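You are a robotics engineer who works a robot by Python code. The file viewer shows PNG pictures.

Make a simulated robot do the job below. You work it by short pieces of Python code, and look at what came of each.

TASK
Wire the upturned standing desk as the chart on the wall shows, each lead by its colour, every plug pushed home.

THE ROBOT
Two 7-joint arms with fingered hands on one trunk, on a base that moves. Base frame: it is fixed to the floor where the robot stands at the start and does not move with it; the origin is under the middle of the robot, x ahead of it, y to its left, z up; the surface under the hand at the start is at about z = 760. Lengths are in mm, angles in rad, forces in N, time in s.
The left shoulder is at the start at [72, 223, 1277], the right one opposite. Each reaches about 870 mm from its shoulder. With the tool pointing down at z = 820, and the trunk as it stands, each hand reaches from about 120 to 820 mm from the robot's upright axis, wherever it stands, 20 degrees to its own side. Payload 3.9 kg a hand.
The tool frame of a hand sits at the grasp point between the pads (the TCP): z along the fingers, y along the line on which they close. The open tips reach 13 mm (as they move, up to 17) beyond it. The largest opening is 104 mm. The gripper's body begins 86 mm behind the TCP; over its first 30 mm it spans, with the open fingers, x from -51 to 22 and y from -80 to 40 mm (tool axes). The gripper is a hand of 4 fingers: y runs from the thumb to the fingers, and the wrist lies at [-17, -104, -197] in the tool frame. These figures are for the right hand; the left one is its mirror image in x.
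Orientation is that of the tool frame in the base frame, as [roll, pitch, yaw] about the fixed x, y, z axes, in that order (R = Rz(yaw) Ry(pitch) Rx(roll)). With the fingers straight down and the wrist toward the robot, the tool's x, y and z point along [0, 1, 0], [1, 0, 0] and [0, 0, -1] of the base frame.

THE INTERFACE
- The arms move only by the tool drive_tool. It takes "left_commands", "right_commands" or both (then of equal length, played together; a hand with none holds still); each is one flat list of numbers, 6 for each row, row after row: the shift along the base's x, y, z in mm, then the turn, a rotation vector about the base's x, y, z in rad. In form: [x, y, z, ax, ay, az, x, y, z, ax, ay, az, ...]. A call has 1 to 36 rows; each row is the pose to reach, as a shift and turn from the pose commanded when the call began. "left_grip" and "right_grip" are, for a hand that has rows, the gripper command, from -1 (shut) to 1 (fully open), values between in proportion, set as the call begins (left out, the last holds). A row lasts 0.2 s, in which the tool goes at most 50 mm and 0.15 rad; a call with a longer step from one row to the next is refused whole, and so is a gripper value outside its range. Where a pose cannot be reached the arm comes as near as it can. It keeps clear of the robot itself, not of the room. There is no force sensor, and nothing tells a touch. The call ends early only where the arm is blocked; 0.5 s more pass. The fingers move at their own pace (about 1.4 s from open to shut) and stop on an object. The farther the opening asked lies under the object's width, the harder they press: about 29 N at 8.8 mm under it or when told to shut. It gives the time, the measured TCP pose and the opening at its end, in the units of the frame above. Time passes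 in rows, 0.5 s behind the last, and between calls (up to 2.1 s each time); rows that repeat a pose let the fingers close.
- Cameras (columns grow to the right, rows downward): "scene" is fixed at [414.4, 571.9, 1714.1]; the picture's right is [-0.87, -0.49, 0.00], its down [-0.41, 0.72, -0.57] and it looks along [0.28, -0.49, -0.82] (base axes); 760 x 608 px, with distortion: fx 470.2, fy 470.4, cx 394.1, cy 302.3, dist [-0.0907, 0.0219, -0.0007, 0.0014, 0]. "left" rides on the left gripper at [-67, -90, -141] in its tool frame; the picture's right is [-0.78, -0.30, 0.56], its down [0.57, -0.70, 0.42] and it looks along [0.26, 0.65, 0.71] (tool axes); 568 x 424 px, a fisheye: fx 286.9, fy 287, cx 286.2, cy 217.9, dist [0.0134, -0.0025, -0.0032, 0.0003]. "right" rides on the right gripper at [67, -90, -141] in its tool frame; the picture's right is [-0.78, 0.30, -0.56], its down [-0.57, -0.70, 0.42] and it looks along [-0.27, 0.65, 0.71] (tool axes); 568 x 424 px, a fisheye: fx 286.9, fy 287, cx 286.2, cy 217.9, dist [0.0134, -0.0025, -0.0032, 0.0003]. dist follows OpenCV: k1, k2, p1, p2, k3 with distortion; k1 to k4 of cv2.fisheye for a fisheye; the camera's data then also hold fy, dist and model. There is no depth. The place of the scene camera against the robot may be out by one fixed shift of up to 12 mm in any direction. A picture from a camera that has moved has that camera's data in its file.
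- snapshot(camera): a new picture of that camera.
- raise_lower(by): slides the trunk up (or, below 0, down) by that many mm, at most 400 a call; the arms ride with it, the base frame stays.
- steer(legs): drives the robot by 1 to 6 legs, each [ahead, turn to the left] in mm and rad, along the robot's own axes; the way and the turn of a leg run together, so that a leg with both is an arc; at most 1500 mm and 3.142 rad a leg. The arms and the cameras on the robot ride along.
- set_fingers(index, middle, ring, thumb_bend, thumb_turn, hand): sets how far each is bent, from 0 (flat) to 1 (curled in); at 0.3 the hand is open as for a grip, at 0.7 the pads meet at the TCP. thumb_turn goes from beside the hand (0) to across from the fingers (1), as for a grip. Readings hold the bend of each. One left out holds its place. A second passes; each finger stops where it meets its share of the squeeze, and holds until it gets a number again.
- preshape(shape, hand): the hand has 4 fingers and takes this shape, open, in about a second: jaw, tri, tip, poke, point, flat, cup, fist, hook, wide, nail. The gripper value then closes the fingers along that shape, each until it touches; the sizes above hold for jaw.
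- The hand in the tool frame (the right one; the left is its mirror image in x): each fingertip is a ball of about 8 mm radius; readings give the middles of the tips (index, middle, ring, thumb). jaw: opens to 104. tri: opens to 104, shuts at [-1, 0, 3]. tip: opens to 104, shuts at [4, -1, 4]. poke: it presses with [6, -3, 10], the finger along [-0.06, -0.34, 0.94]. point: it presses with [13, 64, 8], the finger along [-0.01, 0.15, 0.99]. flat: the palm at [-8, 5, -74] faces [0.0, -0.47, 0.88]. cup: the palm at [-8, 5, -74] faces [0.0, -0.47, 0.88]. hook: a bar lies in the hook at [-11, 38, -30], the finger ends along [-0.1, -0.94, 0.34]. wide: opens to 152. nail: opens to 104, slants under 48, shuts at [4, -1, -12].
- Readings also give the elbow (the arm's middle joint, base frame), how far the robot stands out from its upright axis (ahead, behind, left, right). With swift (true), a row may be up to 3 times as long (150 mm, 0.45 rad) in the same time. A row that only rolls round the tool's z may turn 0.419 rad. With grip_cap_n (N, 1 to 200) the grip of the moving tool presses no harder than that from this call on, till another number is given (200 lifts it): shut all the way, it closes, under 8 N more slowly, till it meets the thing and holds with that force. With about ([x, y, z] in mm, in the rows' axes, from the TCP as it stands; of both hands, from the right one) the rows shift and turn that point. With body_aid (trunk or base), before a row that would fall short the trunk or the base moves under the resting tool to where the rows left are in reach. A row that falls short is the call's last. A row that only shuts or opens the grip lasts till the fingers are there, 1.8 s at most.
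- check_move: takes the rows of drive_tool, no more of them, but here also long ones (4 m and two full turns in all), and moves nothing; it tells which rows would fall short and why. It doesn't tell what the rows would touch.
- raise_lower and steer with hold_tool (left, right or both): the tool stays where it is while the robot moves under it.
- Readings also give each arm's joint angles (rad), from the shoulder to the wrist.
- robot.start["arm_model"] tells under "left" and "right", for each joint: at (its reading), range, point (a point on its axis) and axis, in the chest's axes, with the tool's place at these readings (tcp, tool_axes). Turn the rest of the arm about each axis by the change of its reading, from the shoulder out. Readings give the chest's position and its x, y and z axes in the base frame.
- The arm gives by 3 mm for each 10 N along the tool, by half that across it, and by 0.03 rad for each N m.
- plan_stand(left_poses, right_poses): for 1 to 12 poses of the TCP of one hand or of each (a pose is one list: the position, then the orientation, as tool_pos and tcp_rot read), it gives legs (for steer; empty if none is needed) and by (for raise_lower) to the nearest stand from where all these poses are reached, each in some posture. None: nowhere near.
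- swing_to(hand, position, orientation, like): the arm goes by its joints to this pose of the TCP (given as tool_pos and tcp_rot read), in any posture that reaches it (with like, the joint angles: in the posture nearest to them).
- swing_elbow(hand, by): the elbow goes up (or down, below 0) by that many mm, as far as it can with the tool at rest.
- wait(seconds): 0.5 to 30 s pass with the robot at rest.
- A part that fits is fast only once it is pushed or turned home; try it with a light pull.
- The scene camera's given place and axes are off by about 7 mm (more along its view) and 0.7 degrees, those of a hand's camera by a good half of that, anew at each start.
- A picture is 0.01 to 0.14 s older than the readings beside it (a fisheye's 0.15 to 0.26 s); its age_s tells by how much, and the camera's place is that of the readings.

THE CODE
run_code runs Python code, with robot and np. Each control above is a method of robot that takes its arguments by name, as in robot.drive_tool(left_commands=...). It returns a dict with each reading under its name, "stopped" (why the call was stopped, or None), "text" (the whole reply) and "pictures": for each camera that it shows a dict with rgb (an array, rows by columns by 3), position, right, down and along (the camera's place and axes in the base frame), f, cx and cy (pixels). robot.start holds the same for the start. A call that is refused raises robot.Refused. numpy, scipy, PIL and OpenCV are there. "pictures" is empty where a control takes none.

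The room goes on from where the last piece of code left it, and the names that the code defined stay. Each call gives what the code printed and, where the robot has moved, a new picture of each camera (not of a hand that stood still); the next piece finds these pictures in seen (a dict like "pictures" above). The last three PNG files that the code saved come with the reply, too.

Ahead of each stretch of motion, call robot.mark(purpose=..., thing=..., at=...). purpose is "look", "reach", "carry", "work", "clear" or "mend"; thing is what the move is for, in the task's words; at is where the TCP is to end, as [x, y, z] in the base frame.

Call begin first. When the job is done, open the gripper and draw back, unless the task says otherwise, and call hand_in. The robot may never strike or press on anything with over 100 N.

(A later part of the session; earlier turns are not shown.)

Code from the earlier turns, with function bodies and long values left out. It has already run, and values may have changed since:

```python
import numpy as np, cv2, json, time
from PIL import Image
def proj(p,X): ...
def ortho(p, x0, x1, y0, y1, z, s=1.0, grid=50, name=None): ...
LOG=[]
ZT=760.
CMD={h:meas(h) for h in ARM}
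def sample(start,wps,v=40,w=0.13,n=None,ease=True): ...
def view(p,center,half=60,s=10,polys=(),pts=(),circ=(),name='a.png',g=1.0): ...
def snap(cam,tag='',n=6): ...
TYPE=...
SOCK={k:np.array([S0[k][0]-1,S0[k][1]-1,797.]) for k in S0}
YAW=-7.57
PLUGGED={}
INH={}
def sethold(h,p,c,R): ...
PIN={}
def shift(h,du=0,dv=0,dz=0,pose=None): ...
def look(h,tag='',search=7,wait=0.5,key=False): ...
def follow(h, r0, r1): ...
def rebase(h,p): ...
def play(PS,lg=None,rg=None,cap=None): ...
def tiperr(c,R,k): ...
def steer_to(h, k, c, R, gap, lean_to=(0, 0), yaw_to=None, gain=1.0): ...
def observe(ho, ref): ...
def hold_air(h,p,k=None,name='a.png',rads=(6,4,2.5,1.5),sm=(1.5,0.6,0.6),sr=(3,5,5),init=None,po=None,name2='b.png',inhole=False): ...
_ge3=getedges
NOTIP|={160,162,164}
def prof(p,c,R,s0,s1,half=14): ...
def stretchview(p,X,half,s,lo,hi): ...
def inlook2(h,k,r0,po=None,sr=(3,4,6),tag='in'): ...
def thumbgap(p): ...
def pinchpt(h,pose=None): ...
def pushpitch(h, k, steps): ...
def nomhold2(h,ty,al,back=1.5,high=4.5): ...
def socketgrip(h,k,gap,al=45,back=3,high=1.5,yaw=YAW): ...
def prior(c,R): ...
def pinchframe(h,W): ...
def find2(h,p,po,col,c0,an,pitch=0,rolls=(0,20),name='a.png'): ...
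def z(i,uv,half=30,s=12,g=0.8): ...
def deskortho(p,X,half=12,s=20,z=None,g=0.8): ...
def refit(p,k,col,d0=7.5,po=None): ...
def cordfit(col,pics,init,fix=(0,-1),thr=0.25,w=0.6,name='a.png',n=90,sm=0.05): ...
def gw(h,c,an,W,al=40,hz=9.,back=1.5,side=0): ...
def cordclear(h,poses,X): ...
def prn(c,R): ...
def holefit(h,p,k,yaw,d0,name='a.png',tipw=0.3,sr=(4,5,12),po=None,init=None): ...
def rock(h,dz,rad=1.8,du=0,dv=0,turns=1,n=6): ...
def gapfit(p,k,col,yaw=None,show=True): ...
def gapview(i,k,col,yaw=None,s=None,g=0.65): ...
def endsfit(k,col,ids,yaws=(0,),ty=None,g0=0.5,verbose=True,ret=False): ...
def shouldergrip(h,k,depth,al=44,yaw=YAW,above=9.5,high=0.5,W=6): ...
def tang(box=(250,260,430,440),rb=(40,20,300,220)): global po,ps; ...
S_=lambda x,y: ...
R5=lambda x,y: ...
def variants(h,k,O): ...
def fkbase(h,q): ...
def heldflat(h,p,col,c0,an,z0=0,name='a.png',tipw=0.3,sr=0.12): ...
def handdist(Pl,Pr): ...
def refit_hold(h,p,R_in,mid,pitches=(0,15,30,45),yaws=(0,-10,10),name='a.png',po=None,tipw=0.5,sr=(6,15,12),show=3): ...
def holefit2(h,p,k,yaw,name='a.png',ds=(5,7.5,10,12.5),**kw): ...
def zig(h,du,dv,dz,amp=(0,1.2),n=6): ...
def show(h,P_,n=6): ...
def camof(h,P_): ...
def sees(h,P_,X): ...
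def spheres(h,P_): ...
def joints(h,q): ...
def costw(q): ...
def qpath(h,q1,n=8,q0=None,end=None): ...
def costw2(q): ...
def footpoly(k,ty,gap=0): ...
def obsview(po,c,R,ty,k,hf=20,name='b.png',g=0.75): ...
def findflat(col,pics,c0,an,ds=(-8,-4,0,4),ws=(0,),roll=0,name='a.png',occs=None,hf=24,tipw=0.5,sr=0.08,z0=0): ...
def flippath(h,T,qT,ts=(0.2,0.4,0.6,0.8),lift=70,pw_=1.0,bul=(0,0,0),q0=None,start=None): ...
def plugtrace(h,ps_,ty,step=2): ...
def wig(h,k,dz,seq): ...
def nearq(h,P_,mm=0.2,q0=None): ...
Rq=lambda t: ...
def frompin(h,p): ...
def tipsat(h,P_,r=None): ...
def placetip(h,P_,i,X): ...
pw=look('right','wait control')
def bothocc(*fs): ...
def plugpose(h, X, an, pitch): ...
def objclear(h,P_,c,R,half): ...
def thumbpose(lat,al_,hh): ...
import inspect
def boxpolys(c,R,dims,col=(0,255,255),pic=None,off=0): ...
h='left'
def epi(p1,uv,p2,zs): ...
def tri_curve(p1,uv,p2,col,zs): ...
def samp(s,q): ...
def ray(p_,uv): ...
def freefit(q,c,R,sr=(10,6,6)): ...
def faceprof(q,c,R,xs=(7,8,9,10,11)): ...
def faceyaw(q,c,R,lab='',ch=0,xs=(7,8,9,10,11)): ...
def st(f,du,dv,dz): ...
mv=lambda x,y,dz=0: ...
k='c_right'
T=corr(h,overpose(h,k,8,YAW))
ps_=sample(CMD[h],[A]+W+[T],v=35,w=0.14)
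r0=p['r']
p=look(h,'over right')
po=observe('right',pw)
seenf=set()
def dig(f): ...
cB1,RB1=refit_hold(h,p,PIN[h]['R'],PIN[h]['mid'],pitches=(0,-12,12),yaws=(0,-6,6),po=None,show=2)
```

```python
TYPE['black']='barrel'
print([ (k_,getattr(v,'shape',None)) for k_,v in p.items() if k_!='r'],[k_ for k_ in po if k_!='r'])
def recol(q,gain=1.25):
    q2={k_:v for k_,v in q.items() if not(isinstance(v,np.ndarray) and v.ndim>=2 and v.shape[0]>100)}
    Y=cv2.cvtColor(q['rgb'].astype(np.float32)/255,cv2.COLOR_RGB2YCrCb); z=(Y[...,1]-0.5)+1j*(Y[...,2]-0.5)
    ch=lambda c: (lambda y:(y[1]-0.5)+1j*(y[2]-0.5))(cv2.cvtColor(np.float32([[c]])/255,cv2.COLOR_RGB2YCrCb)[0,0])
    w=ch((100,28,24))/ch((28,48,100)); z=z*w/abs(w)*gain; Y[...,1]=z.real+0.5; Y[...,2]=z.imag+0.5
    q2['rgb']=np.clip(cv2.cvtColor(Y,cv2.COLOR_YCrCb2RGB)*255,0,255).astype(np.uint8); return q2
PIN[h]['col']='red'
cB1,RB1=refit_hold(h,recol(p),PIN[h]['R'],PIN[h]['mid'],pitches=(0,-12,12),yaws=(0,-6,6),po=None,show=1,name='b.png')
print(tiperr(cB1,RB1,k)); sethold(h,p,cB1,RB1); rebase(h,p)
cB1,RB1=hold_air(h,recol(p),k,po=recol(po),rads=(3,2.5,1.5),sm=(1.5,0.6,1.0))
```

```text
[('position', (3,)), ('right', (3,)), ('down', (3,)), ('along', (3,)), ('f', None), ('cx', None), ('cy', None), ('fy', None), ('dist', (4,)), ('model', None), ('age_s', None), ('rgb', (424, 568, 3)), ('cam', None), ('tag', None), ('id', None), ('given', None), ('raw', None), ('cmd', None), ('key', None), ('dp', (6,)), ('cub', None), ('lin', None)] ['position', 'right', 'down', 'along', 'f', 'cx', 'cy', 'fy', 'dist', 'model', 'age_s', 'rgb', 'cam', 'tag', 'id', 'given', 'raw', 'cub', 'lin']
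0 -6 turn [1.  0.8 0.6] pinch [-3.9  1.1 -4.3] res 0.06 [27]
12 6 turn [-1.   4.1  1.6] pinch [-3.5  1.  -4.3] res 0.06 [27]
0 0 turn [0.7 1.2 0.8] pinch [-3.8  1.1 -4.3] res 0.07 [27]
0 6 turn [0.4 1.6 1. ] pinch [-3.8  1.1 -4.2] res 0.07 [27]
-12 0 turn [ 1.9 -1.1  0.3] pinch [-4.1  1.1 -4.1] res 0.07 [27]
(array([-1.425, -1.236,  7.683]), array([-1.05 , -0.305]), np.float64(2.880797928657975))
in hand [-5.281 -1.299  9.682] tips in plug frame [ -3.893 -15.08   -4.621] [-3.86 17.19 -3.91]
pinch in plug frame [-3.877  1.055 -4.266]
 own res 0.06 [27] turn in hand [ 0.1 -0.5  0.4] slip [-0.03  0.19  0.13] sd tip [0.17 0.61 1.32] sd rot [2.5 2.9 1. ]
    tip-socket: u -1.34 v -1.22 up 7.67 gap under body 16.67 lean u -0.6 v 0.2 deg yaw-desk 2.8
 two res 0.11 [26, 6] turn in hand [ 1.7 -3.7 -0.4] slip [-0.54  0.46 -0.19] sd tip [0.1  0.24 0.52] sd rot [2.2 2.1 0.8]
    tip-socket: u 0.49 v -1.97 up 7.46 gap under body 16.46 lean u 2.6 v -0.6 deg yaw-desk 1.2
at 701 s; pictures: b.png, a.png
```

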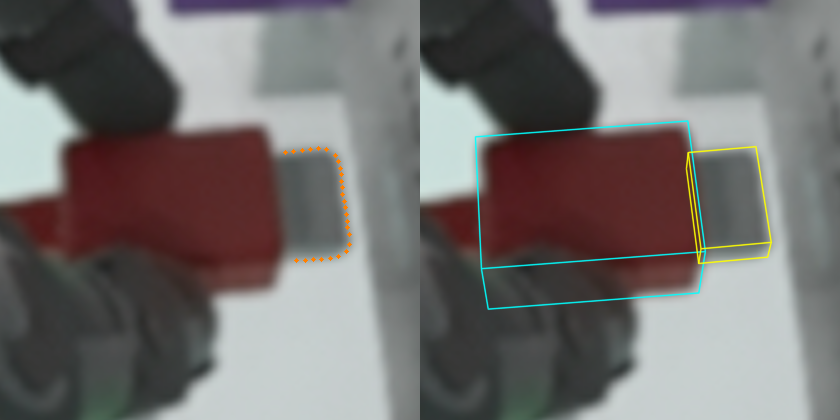

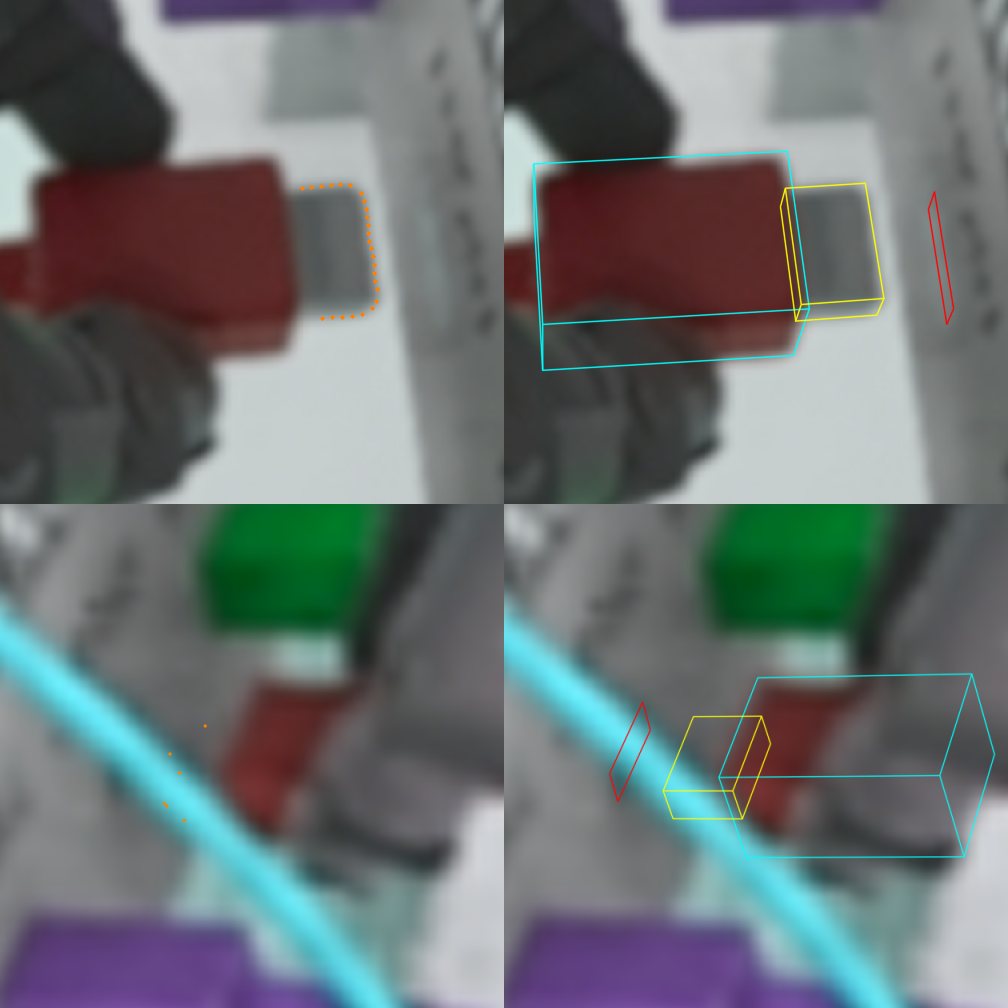

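```python
_rc=recol
def recol(q,gain=1.25):
    q2=_rc(q,gain); [q2.pop(k_,None) for k_ in ('cub','lin')]; return q2
po2=look('right','obs',wait=0); print((po2['position']-pw['position']).round(2),(proj(po2,SOCK[k])-proj(pw,SOCK[k])).round(2)); po=po2
cB1,RB1=refit_hold(h,recol(p),PIN[h]['R'],PIN[h]['mid'],pitches=(0,-12,12),yaws=(0,-6,6),po=None,show=1,name='b.png')
print(tiperr(cB1,RB1,k)); sethold(h,p,cB1,RB1); rebase(h,p)
NOTIP.add(po['id']) if isinstance(NOTIP,set) else NOTIP.append(po['id'])
cB1,RB1=hold_air(h,recol(p),k,po=recol(po),rads=(3,2.5,1.5),sm=(1.5,0.6,1.0))
```

```text
view 443 obs n [95, 49, 48, 69, 52, 47, 19, 11, 15, 12] res 0.20 ZT 760.30 dp [-0.075  0.107 -0.261  0.012  0.469  0.482] est-cmd [1.383 0.179 1.369] [-0.007  3.355  4.043] read-cmd [1.2 0.6 2. ]
[ 2.02 -1.2   0.1 ] [-0.14  0.82]
-12 -6 turn [ 0.  -1.3 -0.5] pinch [-4.   1.1 -4.1] res 0.10 [50]
-12 0 turn [ 0.3 -1.3 -0.5] pinch [-4.   1.1 -4.1] res 0.10 [50]
0 -6 turn [ 0.2 -1.2 -0.5] pinch [-4.   1.1 -4.1] res 0.11 [50]
-12 6 turn [ 0.6 -1.3 -0.5] pinch [-4.   1.1 -4.1] res 0.11 [50]
0 0 turn [ 0.2 -1.1 -0.4] pinch [-4.   1.1 -4.1] res 0.11 [50]
(array([-0.971, -1.48 ,  7.622]), array([ 0.244, -0.765]), np.float64(2.845550535514014))
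in hand [-5.377 -1.261  9.665] tips in plug frame [ -3.917 -15.061  -4.459] [-4.163 17.208 -3.772]
pinch in plug frame [-4.04   1.073 -4.116]
 own res 0.09 [51] turn in hand [ 0.6 -0.1  0.3] slip [0.01 0.04 0.01] sd tip [0.11 0.31 0.6 ] sd rot [2.  1.  0.6]
    tip-socket: u -0.96 v -1.41 up 7.63 gap under body 16.63 lean u 0.3 v -0.4 deg yaw-desk 2.3
 two res 0.09 [50, 7] turn in hand [0.2 0.  0.4] slip [ 0.06 -0.04  0.22] sd tip [0.07 0.18 0.35] sd rot [1.9 1.1 0.6]
    tip-socket: u -1.23 v -1.29 up 7.67 gap under body 16.67 lean u 0.2 v -0.4 deg yaw-desk 2.7
at 701 s; pictures: b.png, a.png
```

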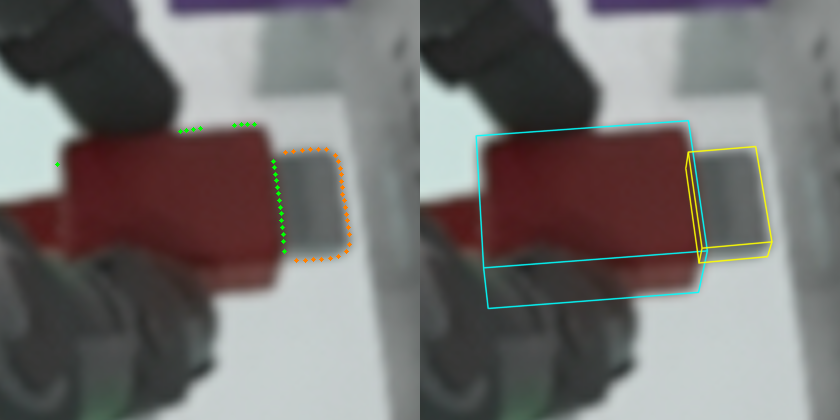

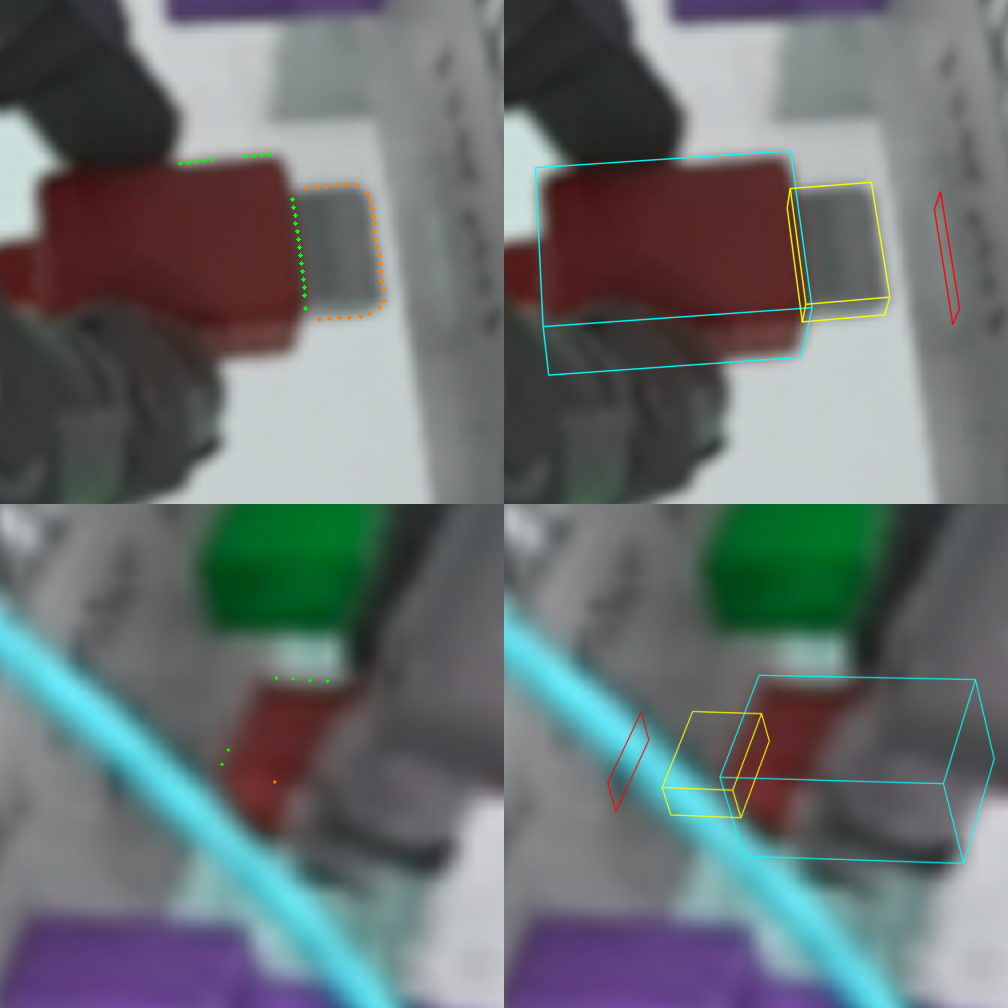

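```python
def both_look(tag):
    global p,po
    p=look(h,tag); po=look('right' if h=='left' else 'left','obs',wait=0); NOTIP.add(po['id']) if isinstance(NOTIP,set) else NOTIP.append(po['id'])
rebase(h,p)
S=steer_to(h,k,cB1,RB1,1.8,(-1.0,-1.5),1.8)
ps_=sample(CMD[h],[S],v=6,w=0.05)
r0=p['r']; r=play({h:ps_}); both_look('near right')
INH[h]=follow(h,r0,p['r']); rebase(h,p)
cB1,RB1=hold_air(h,recol(p),k,po=recol(po),rads=(3,2.5,1.5),sm=(1.5,0.6,1.0))
```

```text
pinch in plug frame [-3.979  1.036 -3.895]
left t 701.4 pos [874.2 -47.5 829.9] err [-0.6  1.9  1.1] [-0.002 -0.003 -0.002] open 12.9 tips [-8.1, 14.0, 5.0] [-0.1, -17.2, 2.9] q [0.35, 0.28, -0.81, 1.24, -0.42, -0.01, -0.08] elbow [468.0, 308.0, 993.0]
view 444 near right n [38, 55, 25, 37, 67, 20] res 0.15 ZT 760.30 dp [ 0.322 -0.231  0.425 -1.93  -0.015  0.142] est-cmd [-0.953  1.813  1.174] [-3.213 -1.961 -1.37 ] read-cmd [-0.765  2.042  0.965]
view 445 obs n [96, 49, 48, 71, 52, 47, 18, 12, 13, 12] res 0.20 ZT 760.30 dp [-0.172  0.197 -0.236  0.133  0.196  0.522] est-cmd [1.286 0.274 1.44 ] [0.125 3.104 4.07 ] read-cmd [1.2 0.6 2. ]
pinch in plug frame [-3.979  1.036 -3.895]
 own res 0.10 [43] turn in hand [-0.6 -0.4 -0.6] slip [-0.02 -0.09  0.13] sd tip [0.11 0.32 0.63] sd rot [2.2 1.2 0.6]
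    tip-socket: u 1.04 v 0.63 up 1.33 gap under body 10.33 lean u -0.2 v -2.1 deg yaw-desk 2.5
 two res 0.09 [44, 5] turn in hand [-1.2 -0.2 -0.6] slip [ 0.03 -0.24  0.42] sd tip [0.1  0.2  0.37] sd rot [2.  1.2 0.6]
    tip-socket: u 0.67 v 0.79 up 1.37 gap under body 10.37 lean u -0.4 v -2.1 deg yaw-desk 3.0
at 702 s; pictures: scene, left, a.png
```

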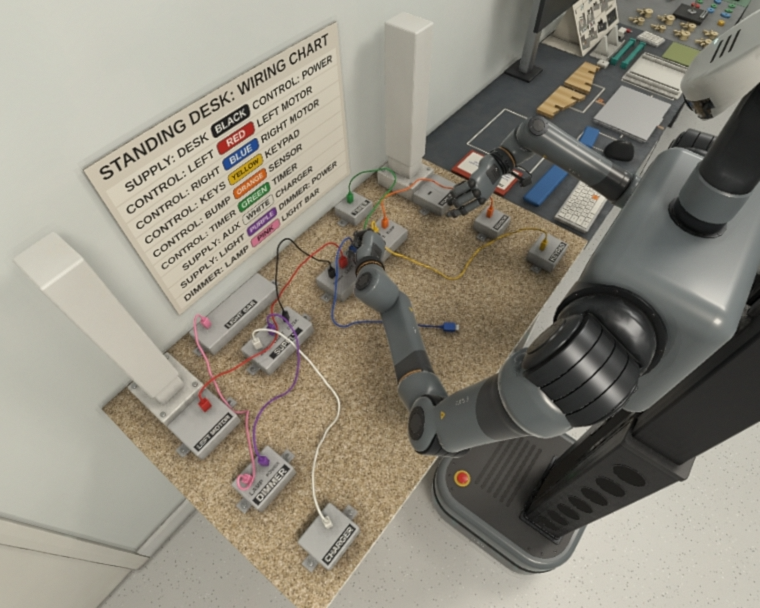

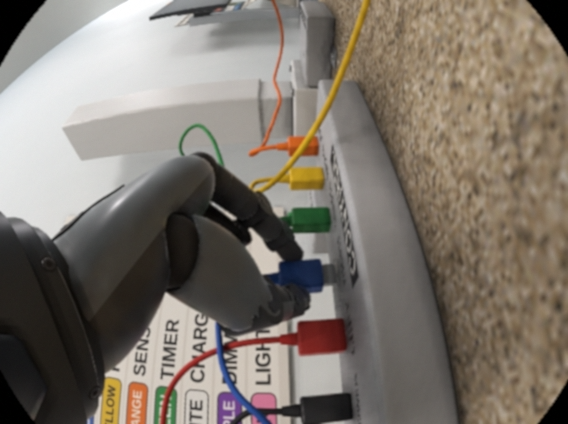

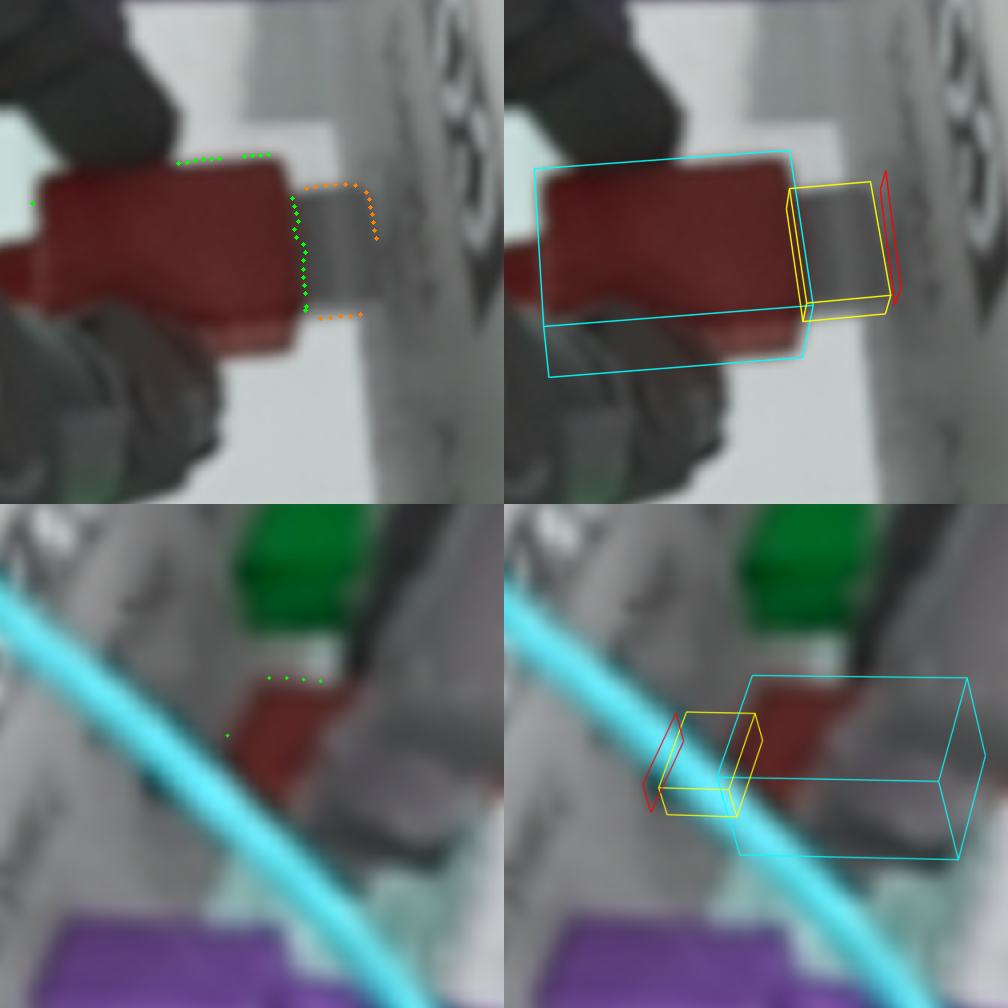

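```python
rebase(h,p)
seq=[(-0.8,-0.9,-0.4),(-0.8,-0.9,-1.5),(-1.4,-1.3,-2.2),(-0.2,-0.5,-2.9),(-0.7,-0.6,-3.8)]
robot.mark(purpose='work',thing='push blue plug into CONTROL: RIGHT',at=(CMD[h][0]-[0,0,11]).round().tolist())
r0=p['r']; r=play({h:[shift(h,*s) for s in seq]}); both_look('blue enter')
INH[h]=follow(h,r0,p['r']); rebase(h,p)
cB1,RB1=hold_air(h,recol(p),k,po=recol(po),rads=(3,2.5,1.5),sm=(1.5,0.6,1.0))
```

```text
pinch in plug frame [-3.949  0.798 -3.476]
left t 703.2 pos [873.  -48.9 829. ] err [-1.  1.  4.] [-0.002 -0.003 -0.002] open 13.0 tips [-7.8, 13.2, 4.5] [-0.1, -17.2, 2.9] q [0.35, 0.27, -0.81, 1.24, -0.43, -0.0, -0.09] elbow [466.0, 308.0, 991.0]
view 446 blue enter n [35, 54, 25, 35, 67, 20] res 0.14 ZT 760.30 dp [ 0.226 -0.206 -0.502 -0.71   0.452  0.829] est-cmd [-1.533  1.26   2.548] [-2.783 -2.577 -0.921] read-cmd [-1.092  1.145  3.965]
view 447 obs n [98, 49, 48, 71, 52, 47, 17, 13, 12, 12] res 0.20 ZT 760.31 dp [-0.127  0.112 -0.296  0.277  0.085  0.5  ] est-cmd [1.035 0.241 1.528] [0.217 2.793 4.067] read-cmd [0.9 0.7 2.1]
pinch in plug frame [-3.949  0.798 -3.476]
 own res 0.10 [34] turn in hand [-0.9  1.8  2.3] slip [ 0.14 -0.17 -0.37] sd tip [0.18 0.76 1.48] sd rot [2.6 2.7 1.3]
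    tip-socket: u -0.85 v 0.38 up -0.79 gap under body 8.21 lean u -2.3 v 0.2 deg yaw-desk 3.4
 two res 0.10 [37, 5] turn in hand [-1.1  1.6  2.1] slip [ 0.15 -0.18 -0.33] sd tip [0.13 0.29 0.55] sd rot [2.1 1.8 0.9]
    tip-socket: u -0.78 v 0.34 up -0.77 gap under body 8.23 lean u -2.0 v 0.0 deg yaw-desk 3.7
at 704 s; pictures: scene, a.png
```

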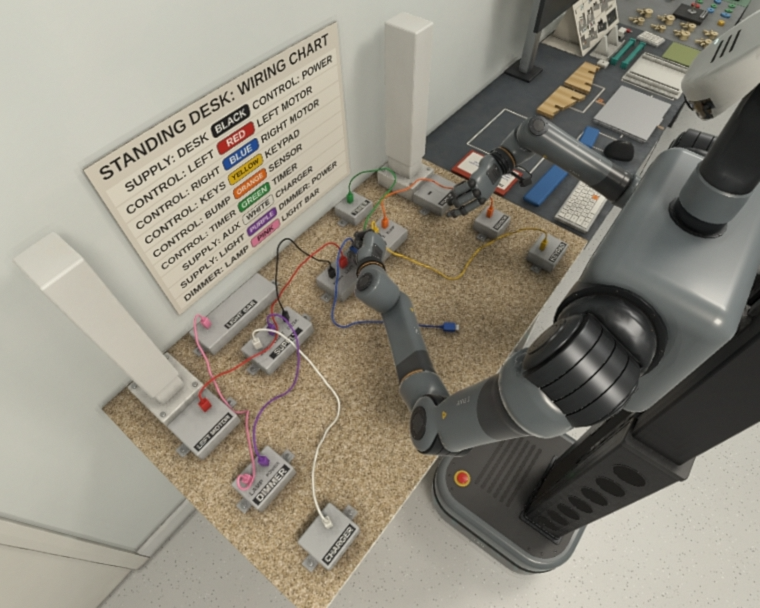

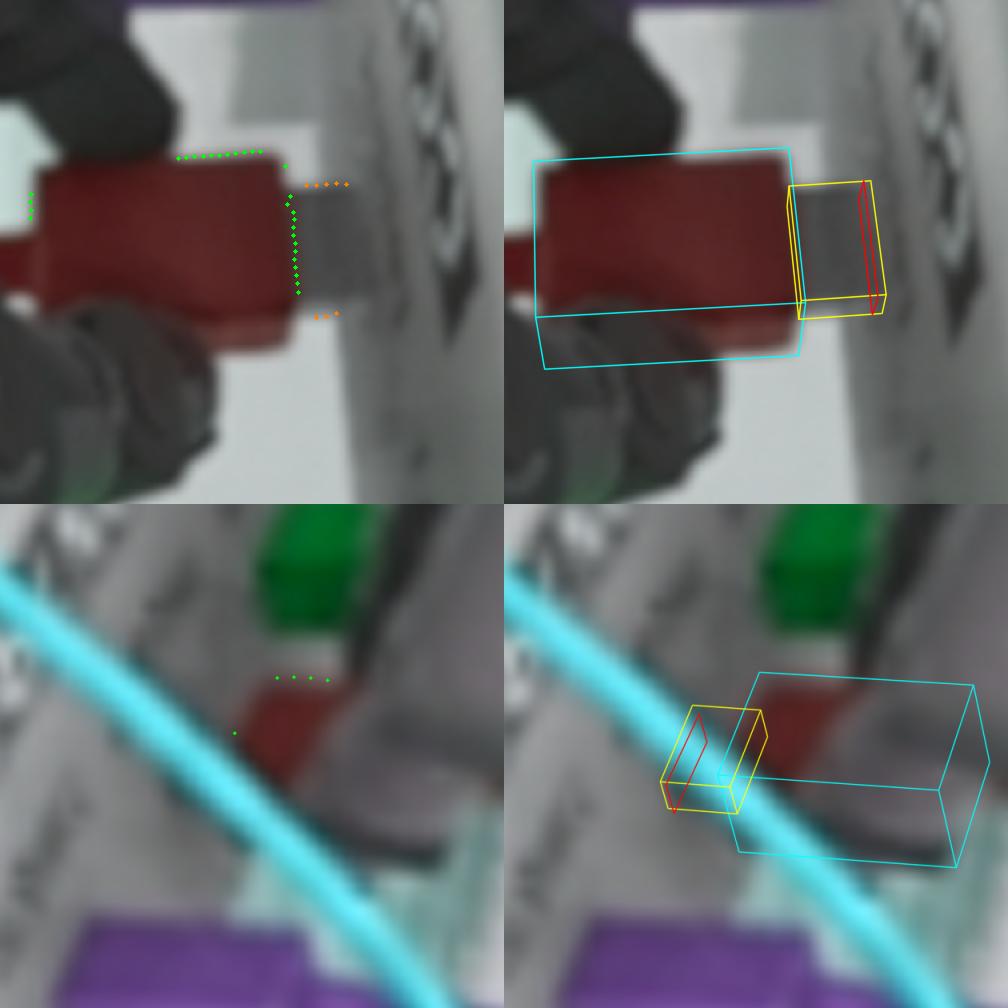

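```python
r=play({h:zig(h,1.8,3.2,7.5,amp=(0.9,0.4),n=8)},cap=21); both_look('blue push')
def hfB(ds,**kw): return holefit2(h,recol(p),k,YAW+1.5,ds=ds,po=recol(po),name='a.png',**kw)
c2,R2=hfB((1.5,3,4.5,6))
```

```text
BAD None
left t 705.7 pos [873.7 -48.  824.9] err [-2.5 -1.   7.4] [-0.01  -0.009 -0.005] open 11.8 tips [-8.3, 14.1, 4.1] [0.4, -14.6, 2.3] q [0.35, 0.26, -0.79, 1.21, -0.43, 0.03, -0.1] elbow [463.0, 302.0, 993.0]
view 448 blue push n [39, 55, 24, 37, 20, 66] res 0.14 ZT 760.30 dp [ 0.178  0.486  0.207  0.839 -0.406 -0.105] est-cmd [-1.914 -1.058  7.028] [-9.34  -8.075 -5.184] read-cmd [-2.398 -0.69   6.865]
view 449 obs n [96, 49, 47, 72, 51, 50, 20, 12, 11, 12] res 0.20 ZT 760.30 dp [ 0.508  0.072  0.521  0.864  0.483 -0.002] est-cmd [-0.077  0.003  1.936] [0.617 1.491 4.058] read-cmd [-1.2  0.3  1.6]
  448 depth 2.36 off [-0.1 -0.2] lean [-2.7 -1.2] yaw 1.0 defl(u,v,z) [-2.3 -1.   6.9] res 0.08 [26, 3] tips [[-2.6, -14.5, -4.2], [-3.7, 15.8, -3.1]]
at 706 s; pictures: scene, left, a.png
```

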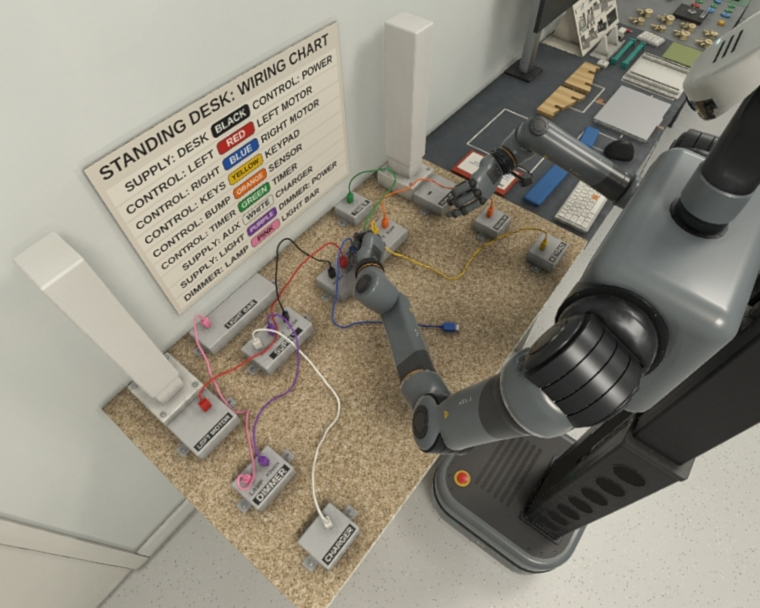

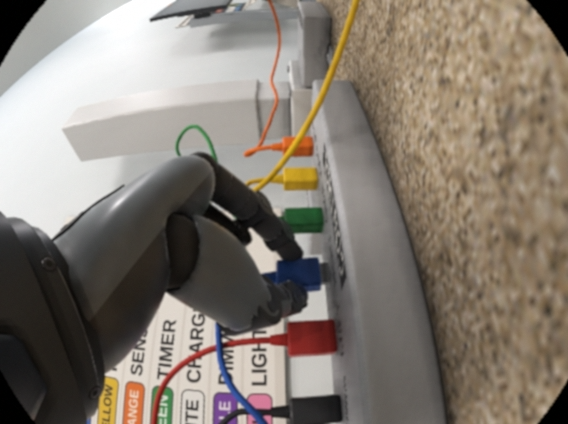

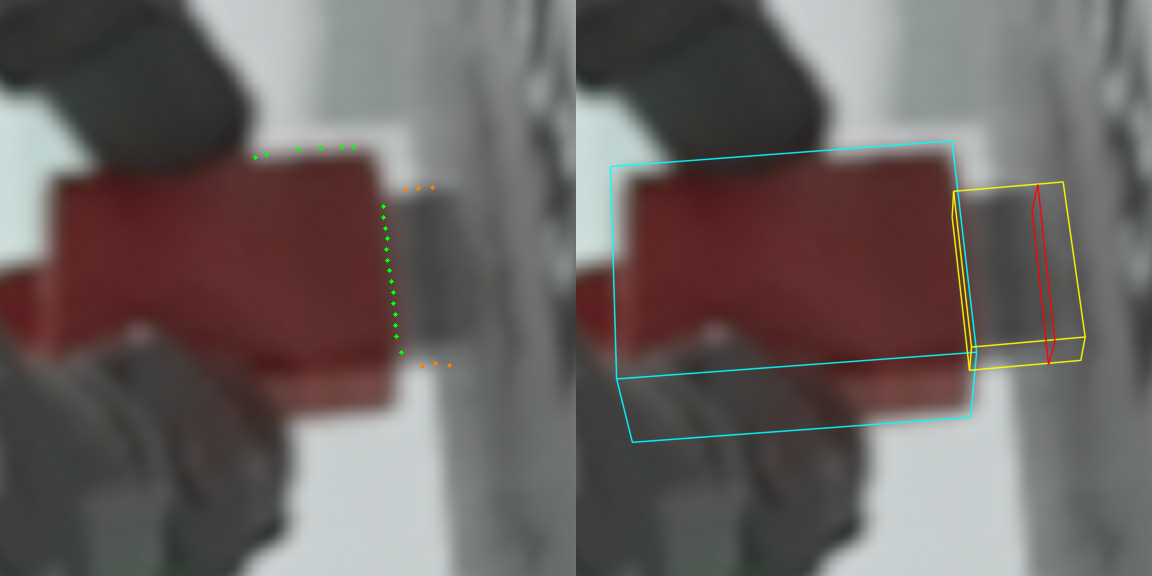

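```python
r=play({h:zig(h,1.3,0.8,5.0,amp=(1.3,0.3),n=6)},cap=22); both_look('blue push2')
c2,R2=hfB((3.5,5,6.5,8))
```

```text
BAD None
left t 708.0 pos [874.9 -49.  822.4] err [-2.7 -2.6  9.9] [-0.013 -0.011 -0.004] open 11.8 tips [-8.3, 14.1, 4.1] [0.8, -14.8, 2.1] q [0.34, 0.25, -0.78, 1.2, -0.43, 0.04, -0.11] elbow [464.0, 304.0, 990.0]
view 450 blue push2 n [39, 53, 27, 39, 22, 66] res 0.14 ZT 760.30 dp [ 0.022  0.517  0.425  0.392 -0.423  0.32 ] est-cmd [-3.586 -1.346 10.163] [-11.33  -10.38   -5.357] read-cmd [-2.692 -2.612  9.865]
view 451 obs n [94, 50, 47, 72, 51, 54, 22, 11, 13, 13] res 0.20 ZT 760.30 dp [ 0.577  0.107  0.481  0.621  0.32  -0.055] est-cmd [-0.496  0.179  2.31 ] [0.28  0.977 4.014] read-cmd [-1.7  0.5  2. ]
  450 depth 4.35 off [-0.1 -0. ] lean [-2.2 -1. ] yaw 2.1 defl(u,v,z) [-2.3 -2.9  9.9] res 0.10 [26, 3] tips [[-2.8, -14.2, -4.6], [-3.8, 16.1, -2.9]]
at 708 s; pictures: scene, a.png
```

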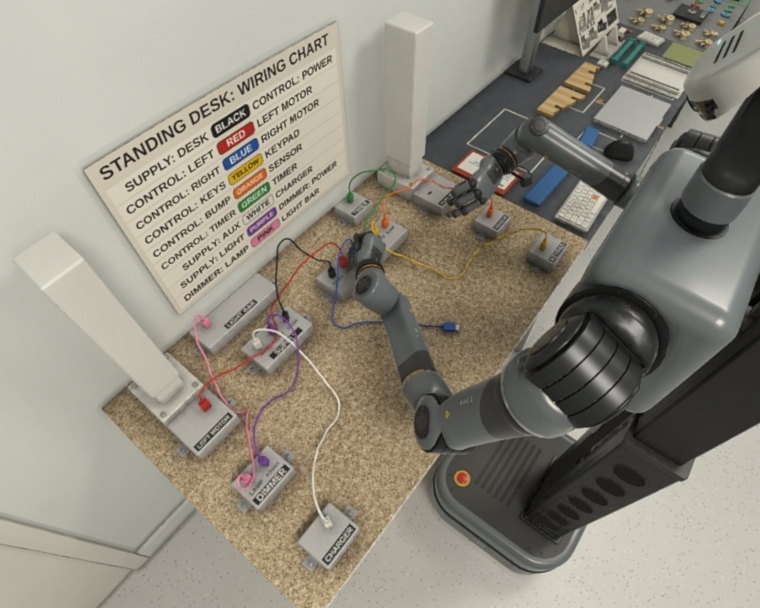

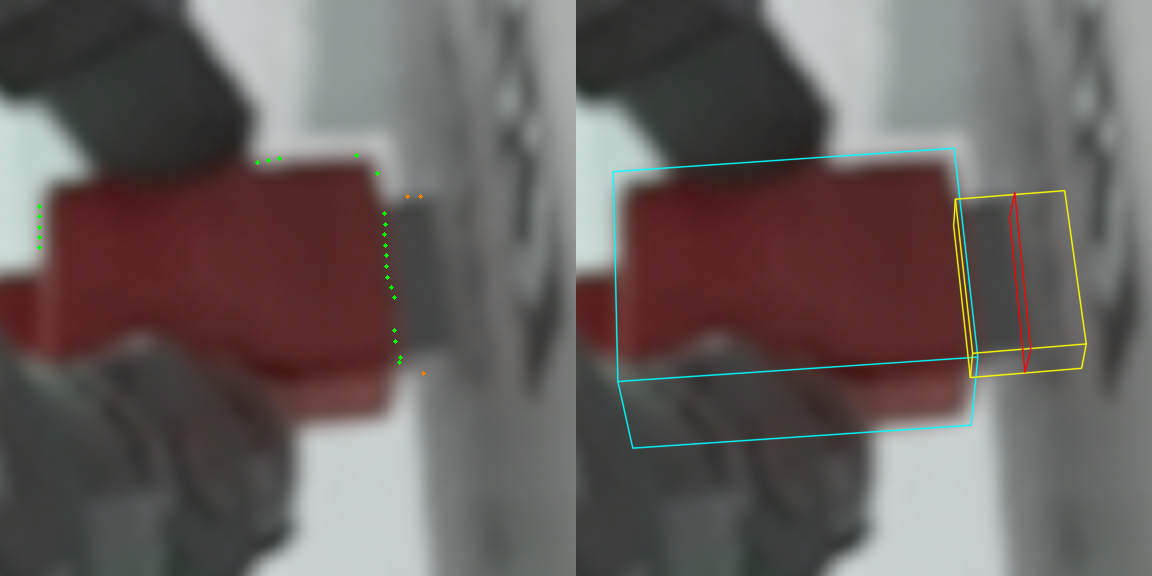

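```python
seq=[(1.2,0,-0.6),(2.0,-0.4,-1.2),(0.2,0.2,-1.8),(1.6,-0.3,-2.4),(0.6,0,-3.0)]
r=play({h:[shift(h,*s) for s in seq]},cap=22); both_look('blue push3')
c2,R2=hfB((4.5,6.5,8,9))
```

```text
BAD None
left t 709.7 pos [874.2 -49.4 818.8] err [-4.  -2.9  9.3] [-0.013 -0.008 -0.008] open 11.8 tips [-8.3, 14.1, 4.1] [0.8, -14.8, 2.1] q [0.34, 0.24, -0.78, 1.18, -0.44, 0.05, -0.12] elbow [465.0, 295.0, 992.0]
view 452 blue push3 n [43, 56, 27, 43, 21, 66] res 0.15 ZT 760.30 dp [ 0.437  0.754  0.152  0.551  0.301 -0.347] est-cmd [-4.203 -1.795  9.161] [-11.191  -9.693  -6.379] read-cmd [-4.087 -2.833  9.265]
view 453 obs n [94, 49, 47, 73, 51, 53, 21, 10, 12, 14] res 0.19 ZT 760.30 dp [ 0.709 -0.388  0.383  0.55  -0.556  0.446] est-cmd [-0.713  0.43   2.562] [-0.25   0.757  4.045] read-cmd [-1.9  0.8  2.2]
  452 depth 8.04 off [0.2 0.5] lean [0.1 1.5] yaw 1.2 defl(u,v,z) [-3.7 -3.3  9.3] res 0.05 [11, 3] tips [[-3.3, -14.2, -3.5], [-2.9, 16.1, -2.3]]
at 710 s; pictures: scene, left, a.png
```

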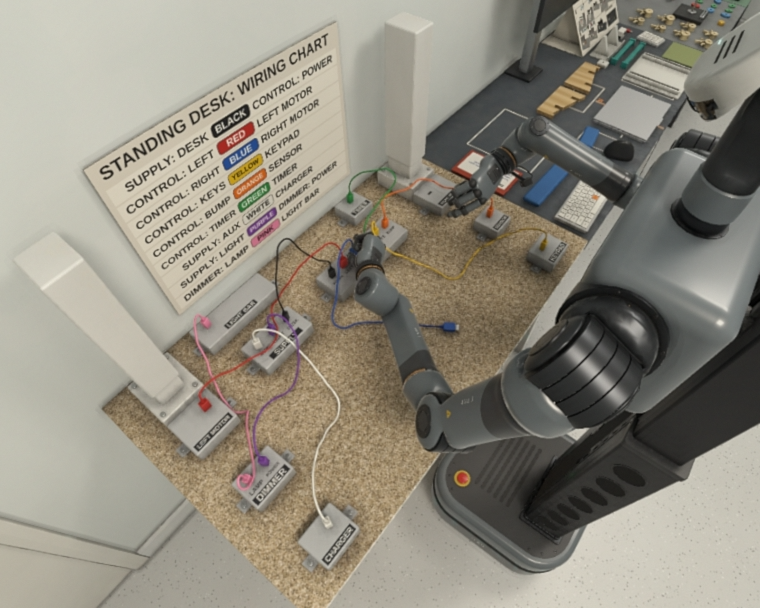

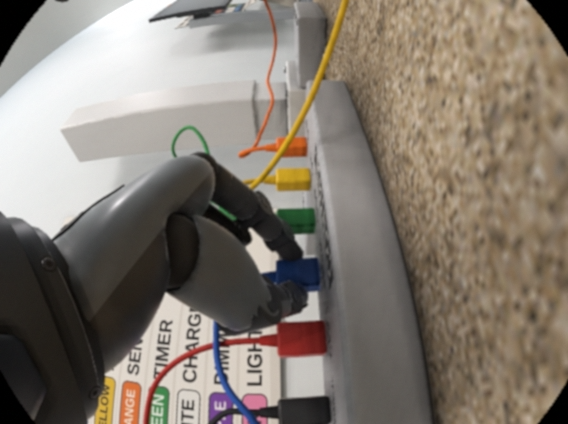

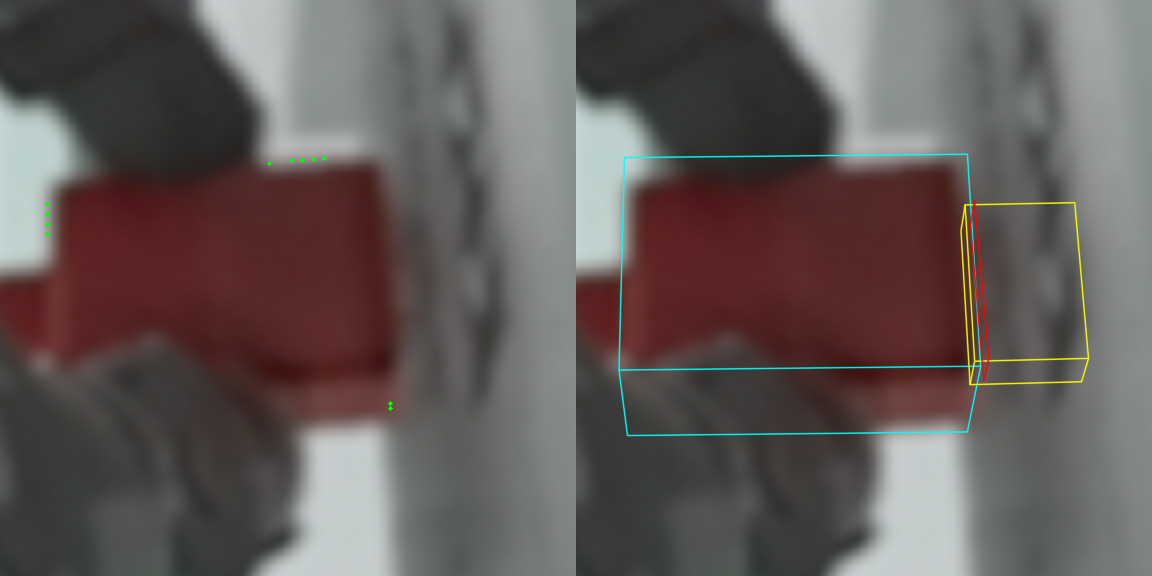

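```python
r=play({h:zig(h,-1.2,-0.6,1.8,amp=(0.7,0.6),n=4)},cap=22); both_look('blue push4')
def endsB(kk,q,**kw):
    n=len(LOG); q2=recol(q); LOG.append(q2)
    try: return endsfit(kk,'red',[n],**kw)
    finally: LOG.pop()
c2,R2=hfB((8,9)); endsB(k,p,yaws=(0,)); endsfit('c_left','red',[p['id']],yaws=(0,))
view(p,np.array([305,295]),50,9,name='b.png',g=0.7);
```

```text
BAD None
left t 711.3 pos [874.1 -47.8 819.6] err [-2.8 -0.9 11.9] [-0.01  -0.013 -0.006] open 11.8 tips [-8.3, 14.1, 4.1] [0.8, -14.8, 2.1] q [0.34, 0.24, -0.77, 1.18, -0.44, 0.05, -0.13] elbow [461.0, 296.0, 990.0]
view 454 blue push4 n [38, 57, 27, 39, 21, 66] res 0.14 ZT 760.30 dp [ 0.29   0.102 -0.891 -0.078  0.175 -0.427] est-cmd [-3.744 -1.152 10.734] [-10.515 -12.344  -7.604] read-cmd [-2.818 -0.896 11.865]
view 455 obs n [94, 49, 47, 75, 51, 52, 21, 11, 13, 15] res 0.19 ZT 760.30 dp [ 0.366 -0.167  0.383  0.169  0.461  0.606] est-cmd [-0.882  0.558  2.662] [-0.327  0.632  4.02 ] read-cmd [-1.3  0.6  2.6]
  454 depth 8.49 off [-0.4  0. ] lean [-1.7  0.1] yaw 2.3 defl(u,v,z) [-2.7 -1.3 11.9] res 0.04 [21, 3] tips [[-3.0, -14.2, -4.8], [-3.4, 16.2, -3.0]]
c_right centre h 14.08 gap 0.33 yaw 0 lean [-1.7  0.1] res 0.04
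    view 454  bottom 0.47 (7) top 27.81 (4)
c_left centre h 14.35 gap 0.60 yaw 2 lean [ 0.8 -1.4] res 0.07
    view 454  bottom 0.57 (16) top 28.09 (2)
at 712 s; pictures: scene, a.png, b.png
```

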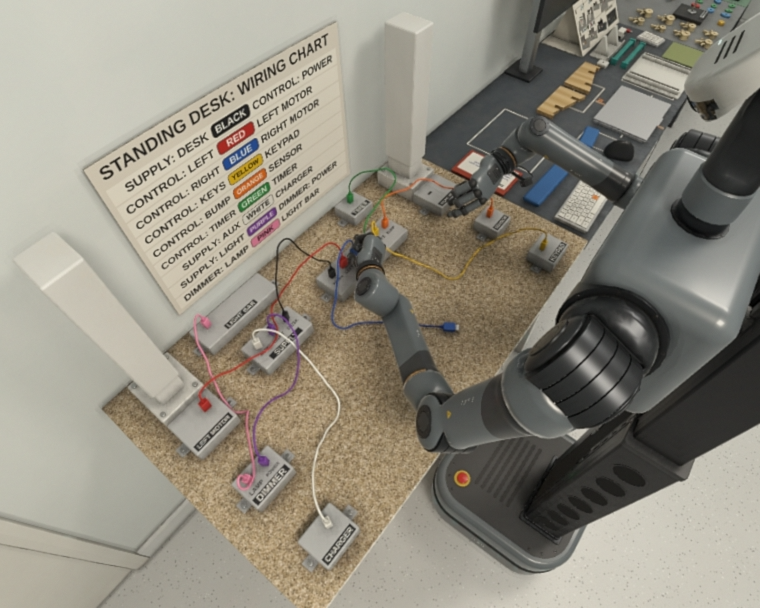

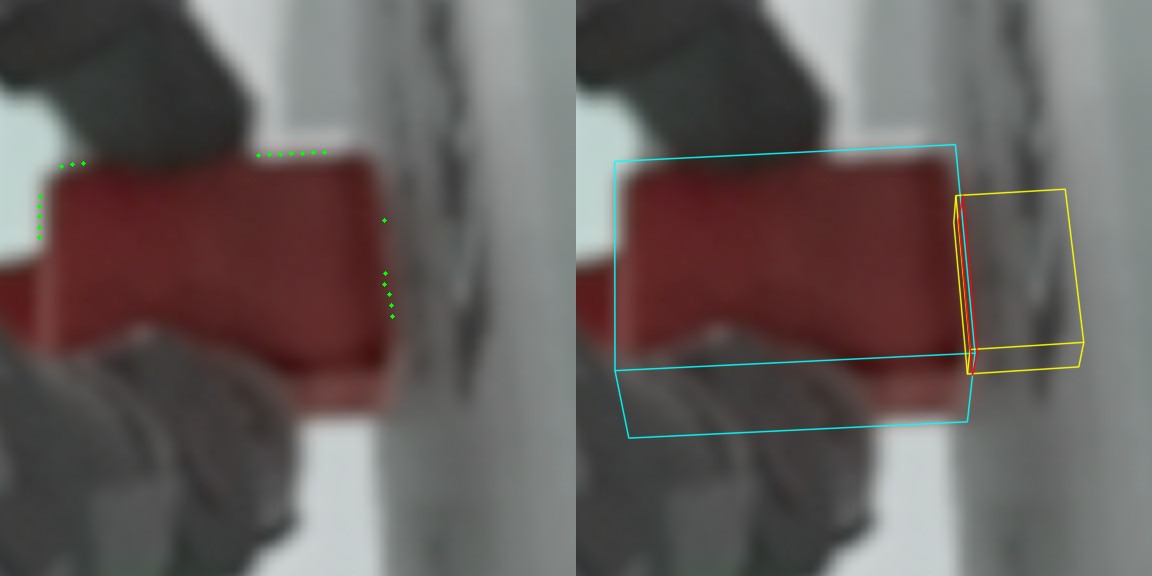

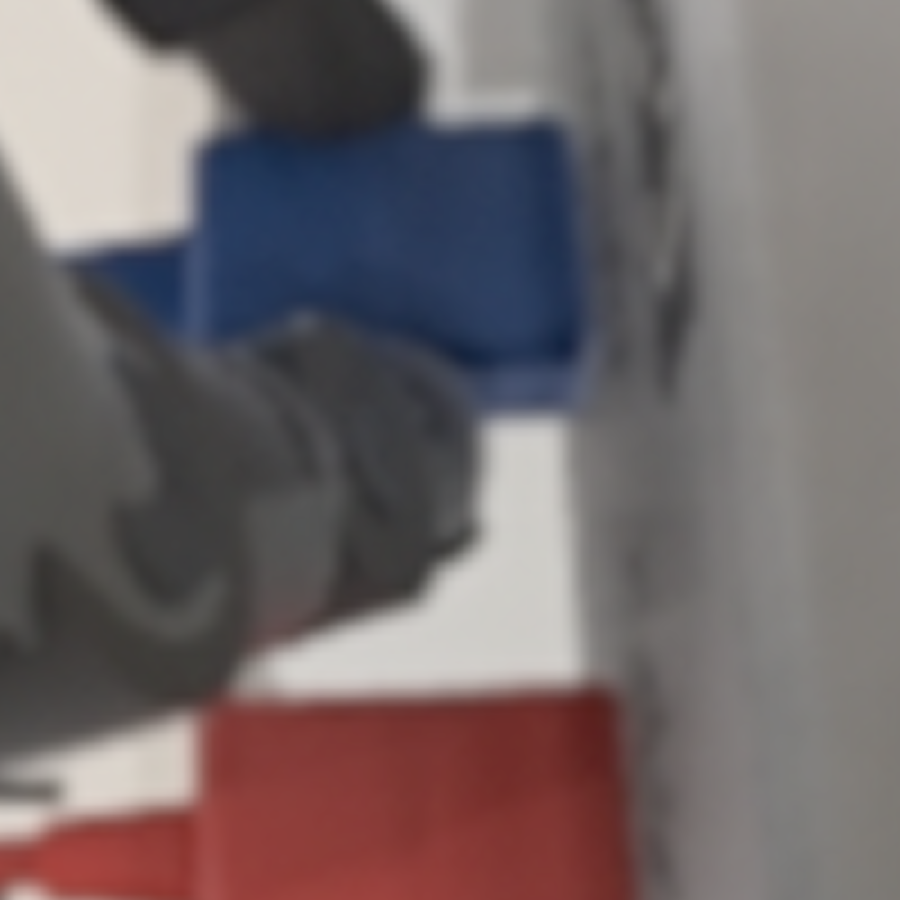

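```python
PLUGGED['c_right']='blue'
ps=snap('scene','B2')
a=ortho(po,520,720,-80,140,ZT+6,s=3.5,grid=20); b=ortho(ps,520,720,-80,140,ZT+6,s=3.5,grid=20)
Image.fromarray(np.hstack([a,b])).save('a.png')
Image.fromarray(cv2.resize(po['rgb'],None,fx=2,fy=2,interpolation=cv2.INTER_CUBIC)).save('b.png')
view(ps,SOCK['rmotor']+[-50,50,0],80,6,name='c.png',g=0.9,pts=[(SOCK['rmotor'],(0,255,0))]);
```

```text
at 712 s; pictures: a.png, b.png, c.png
```

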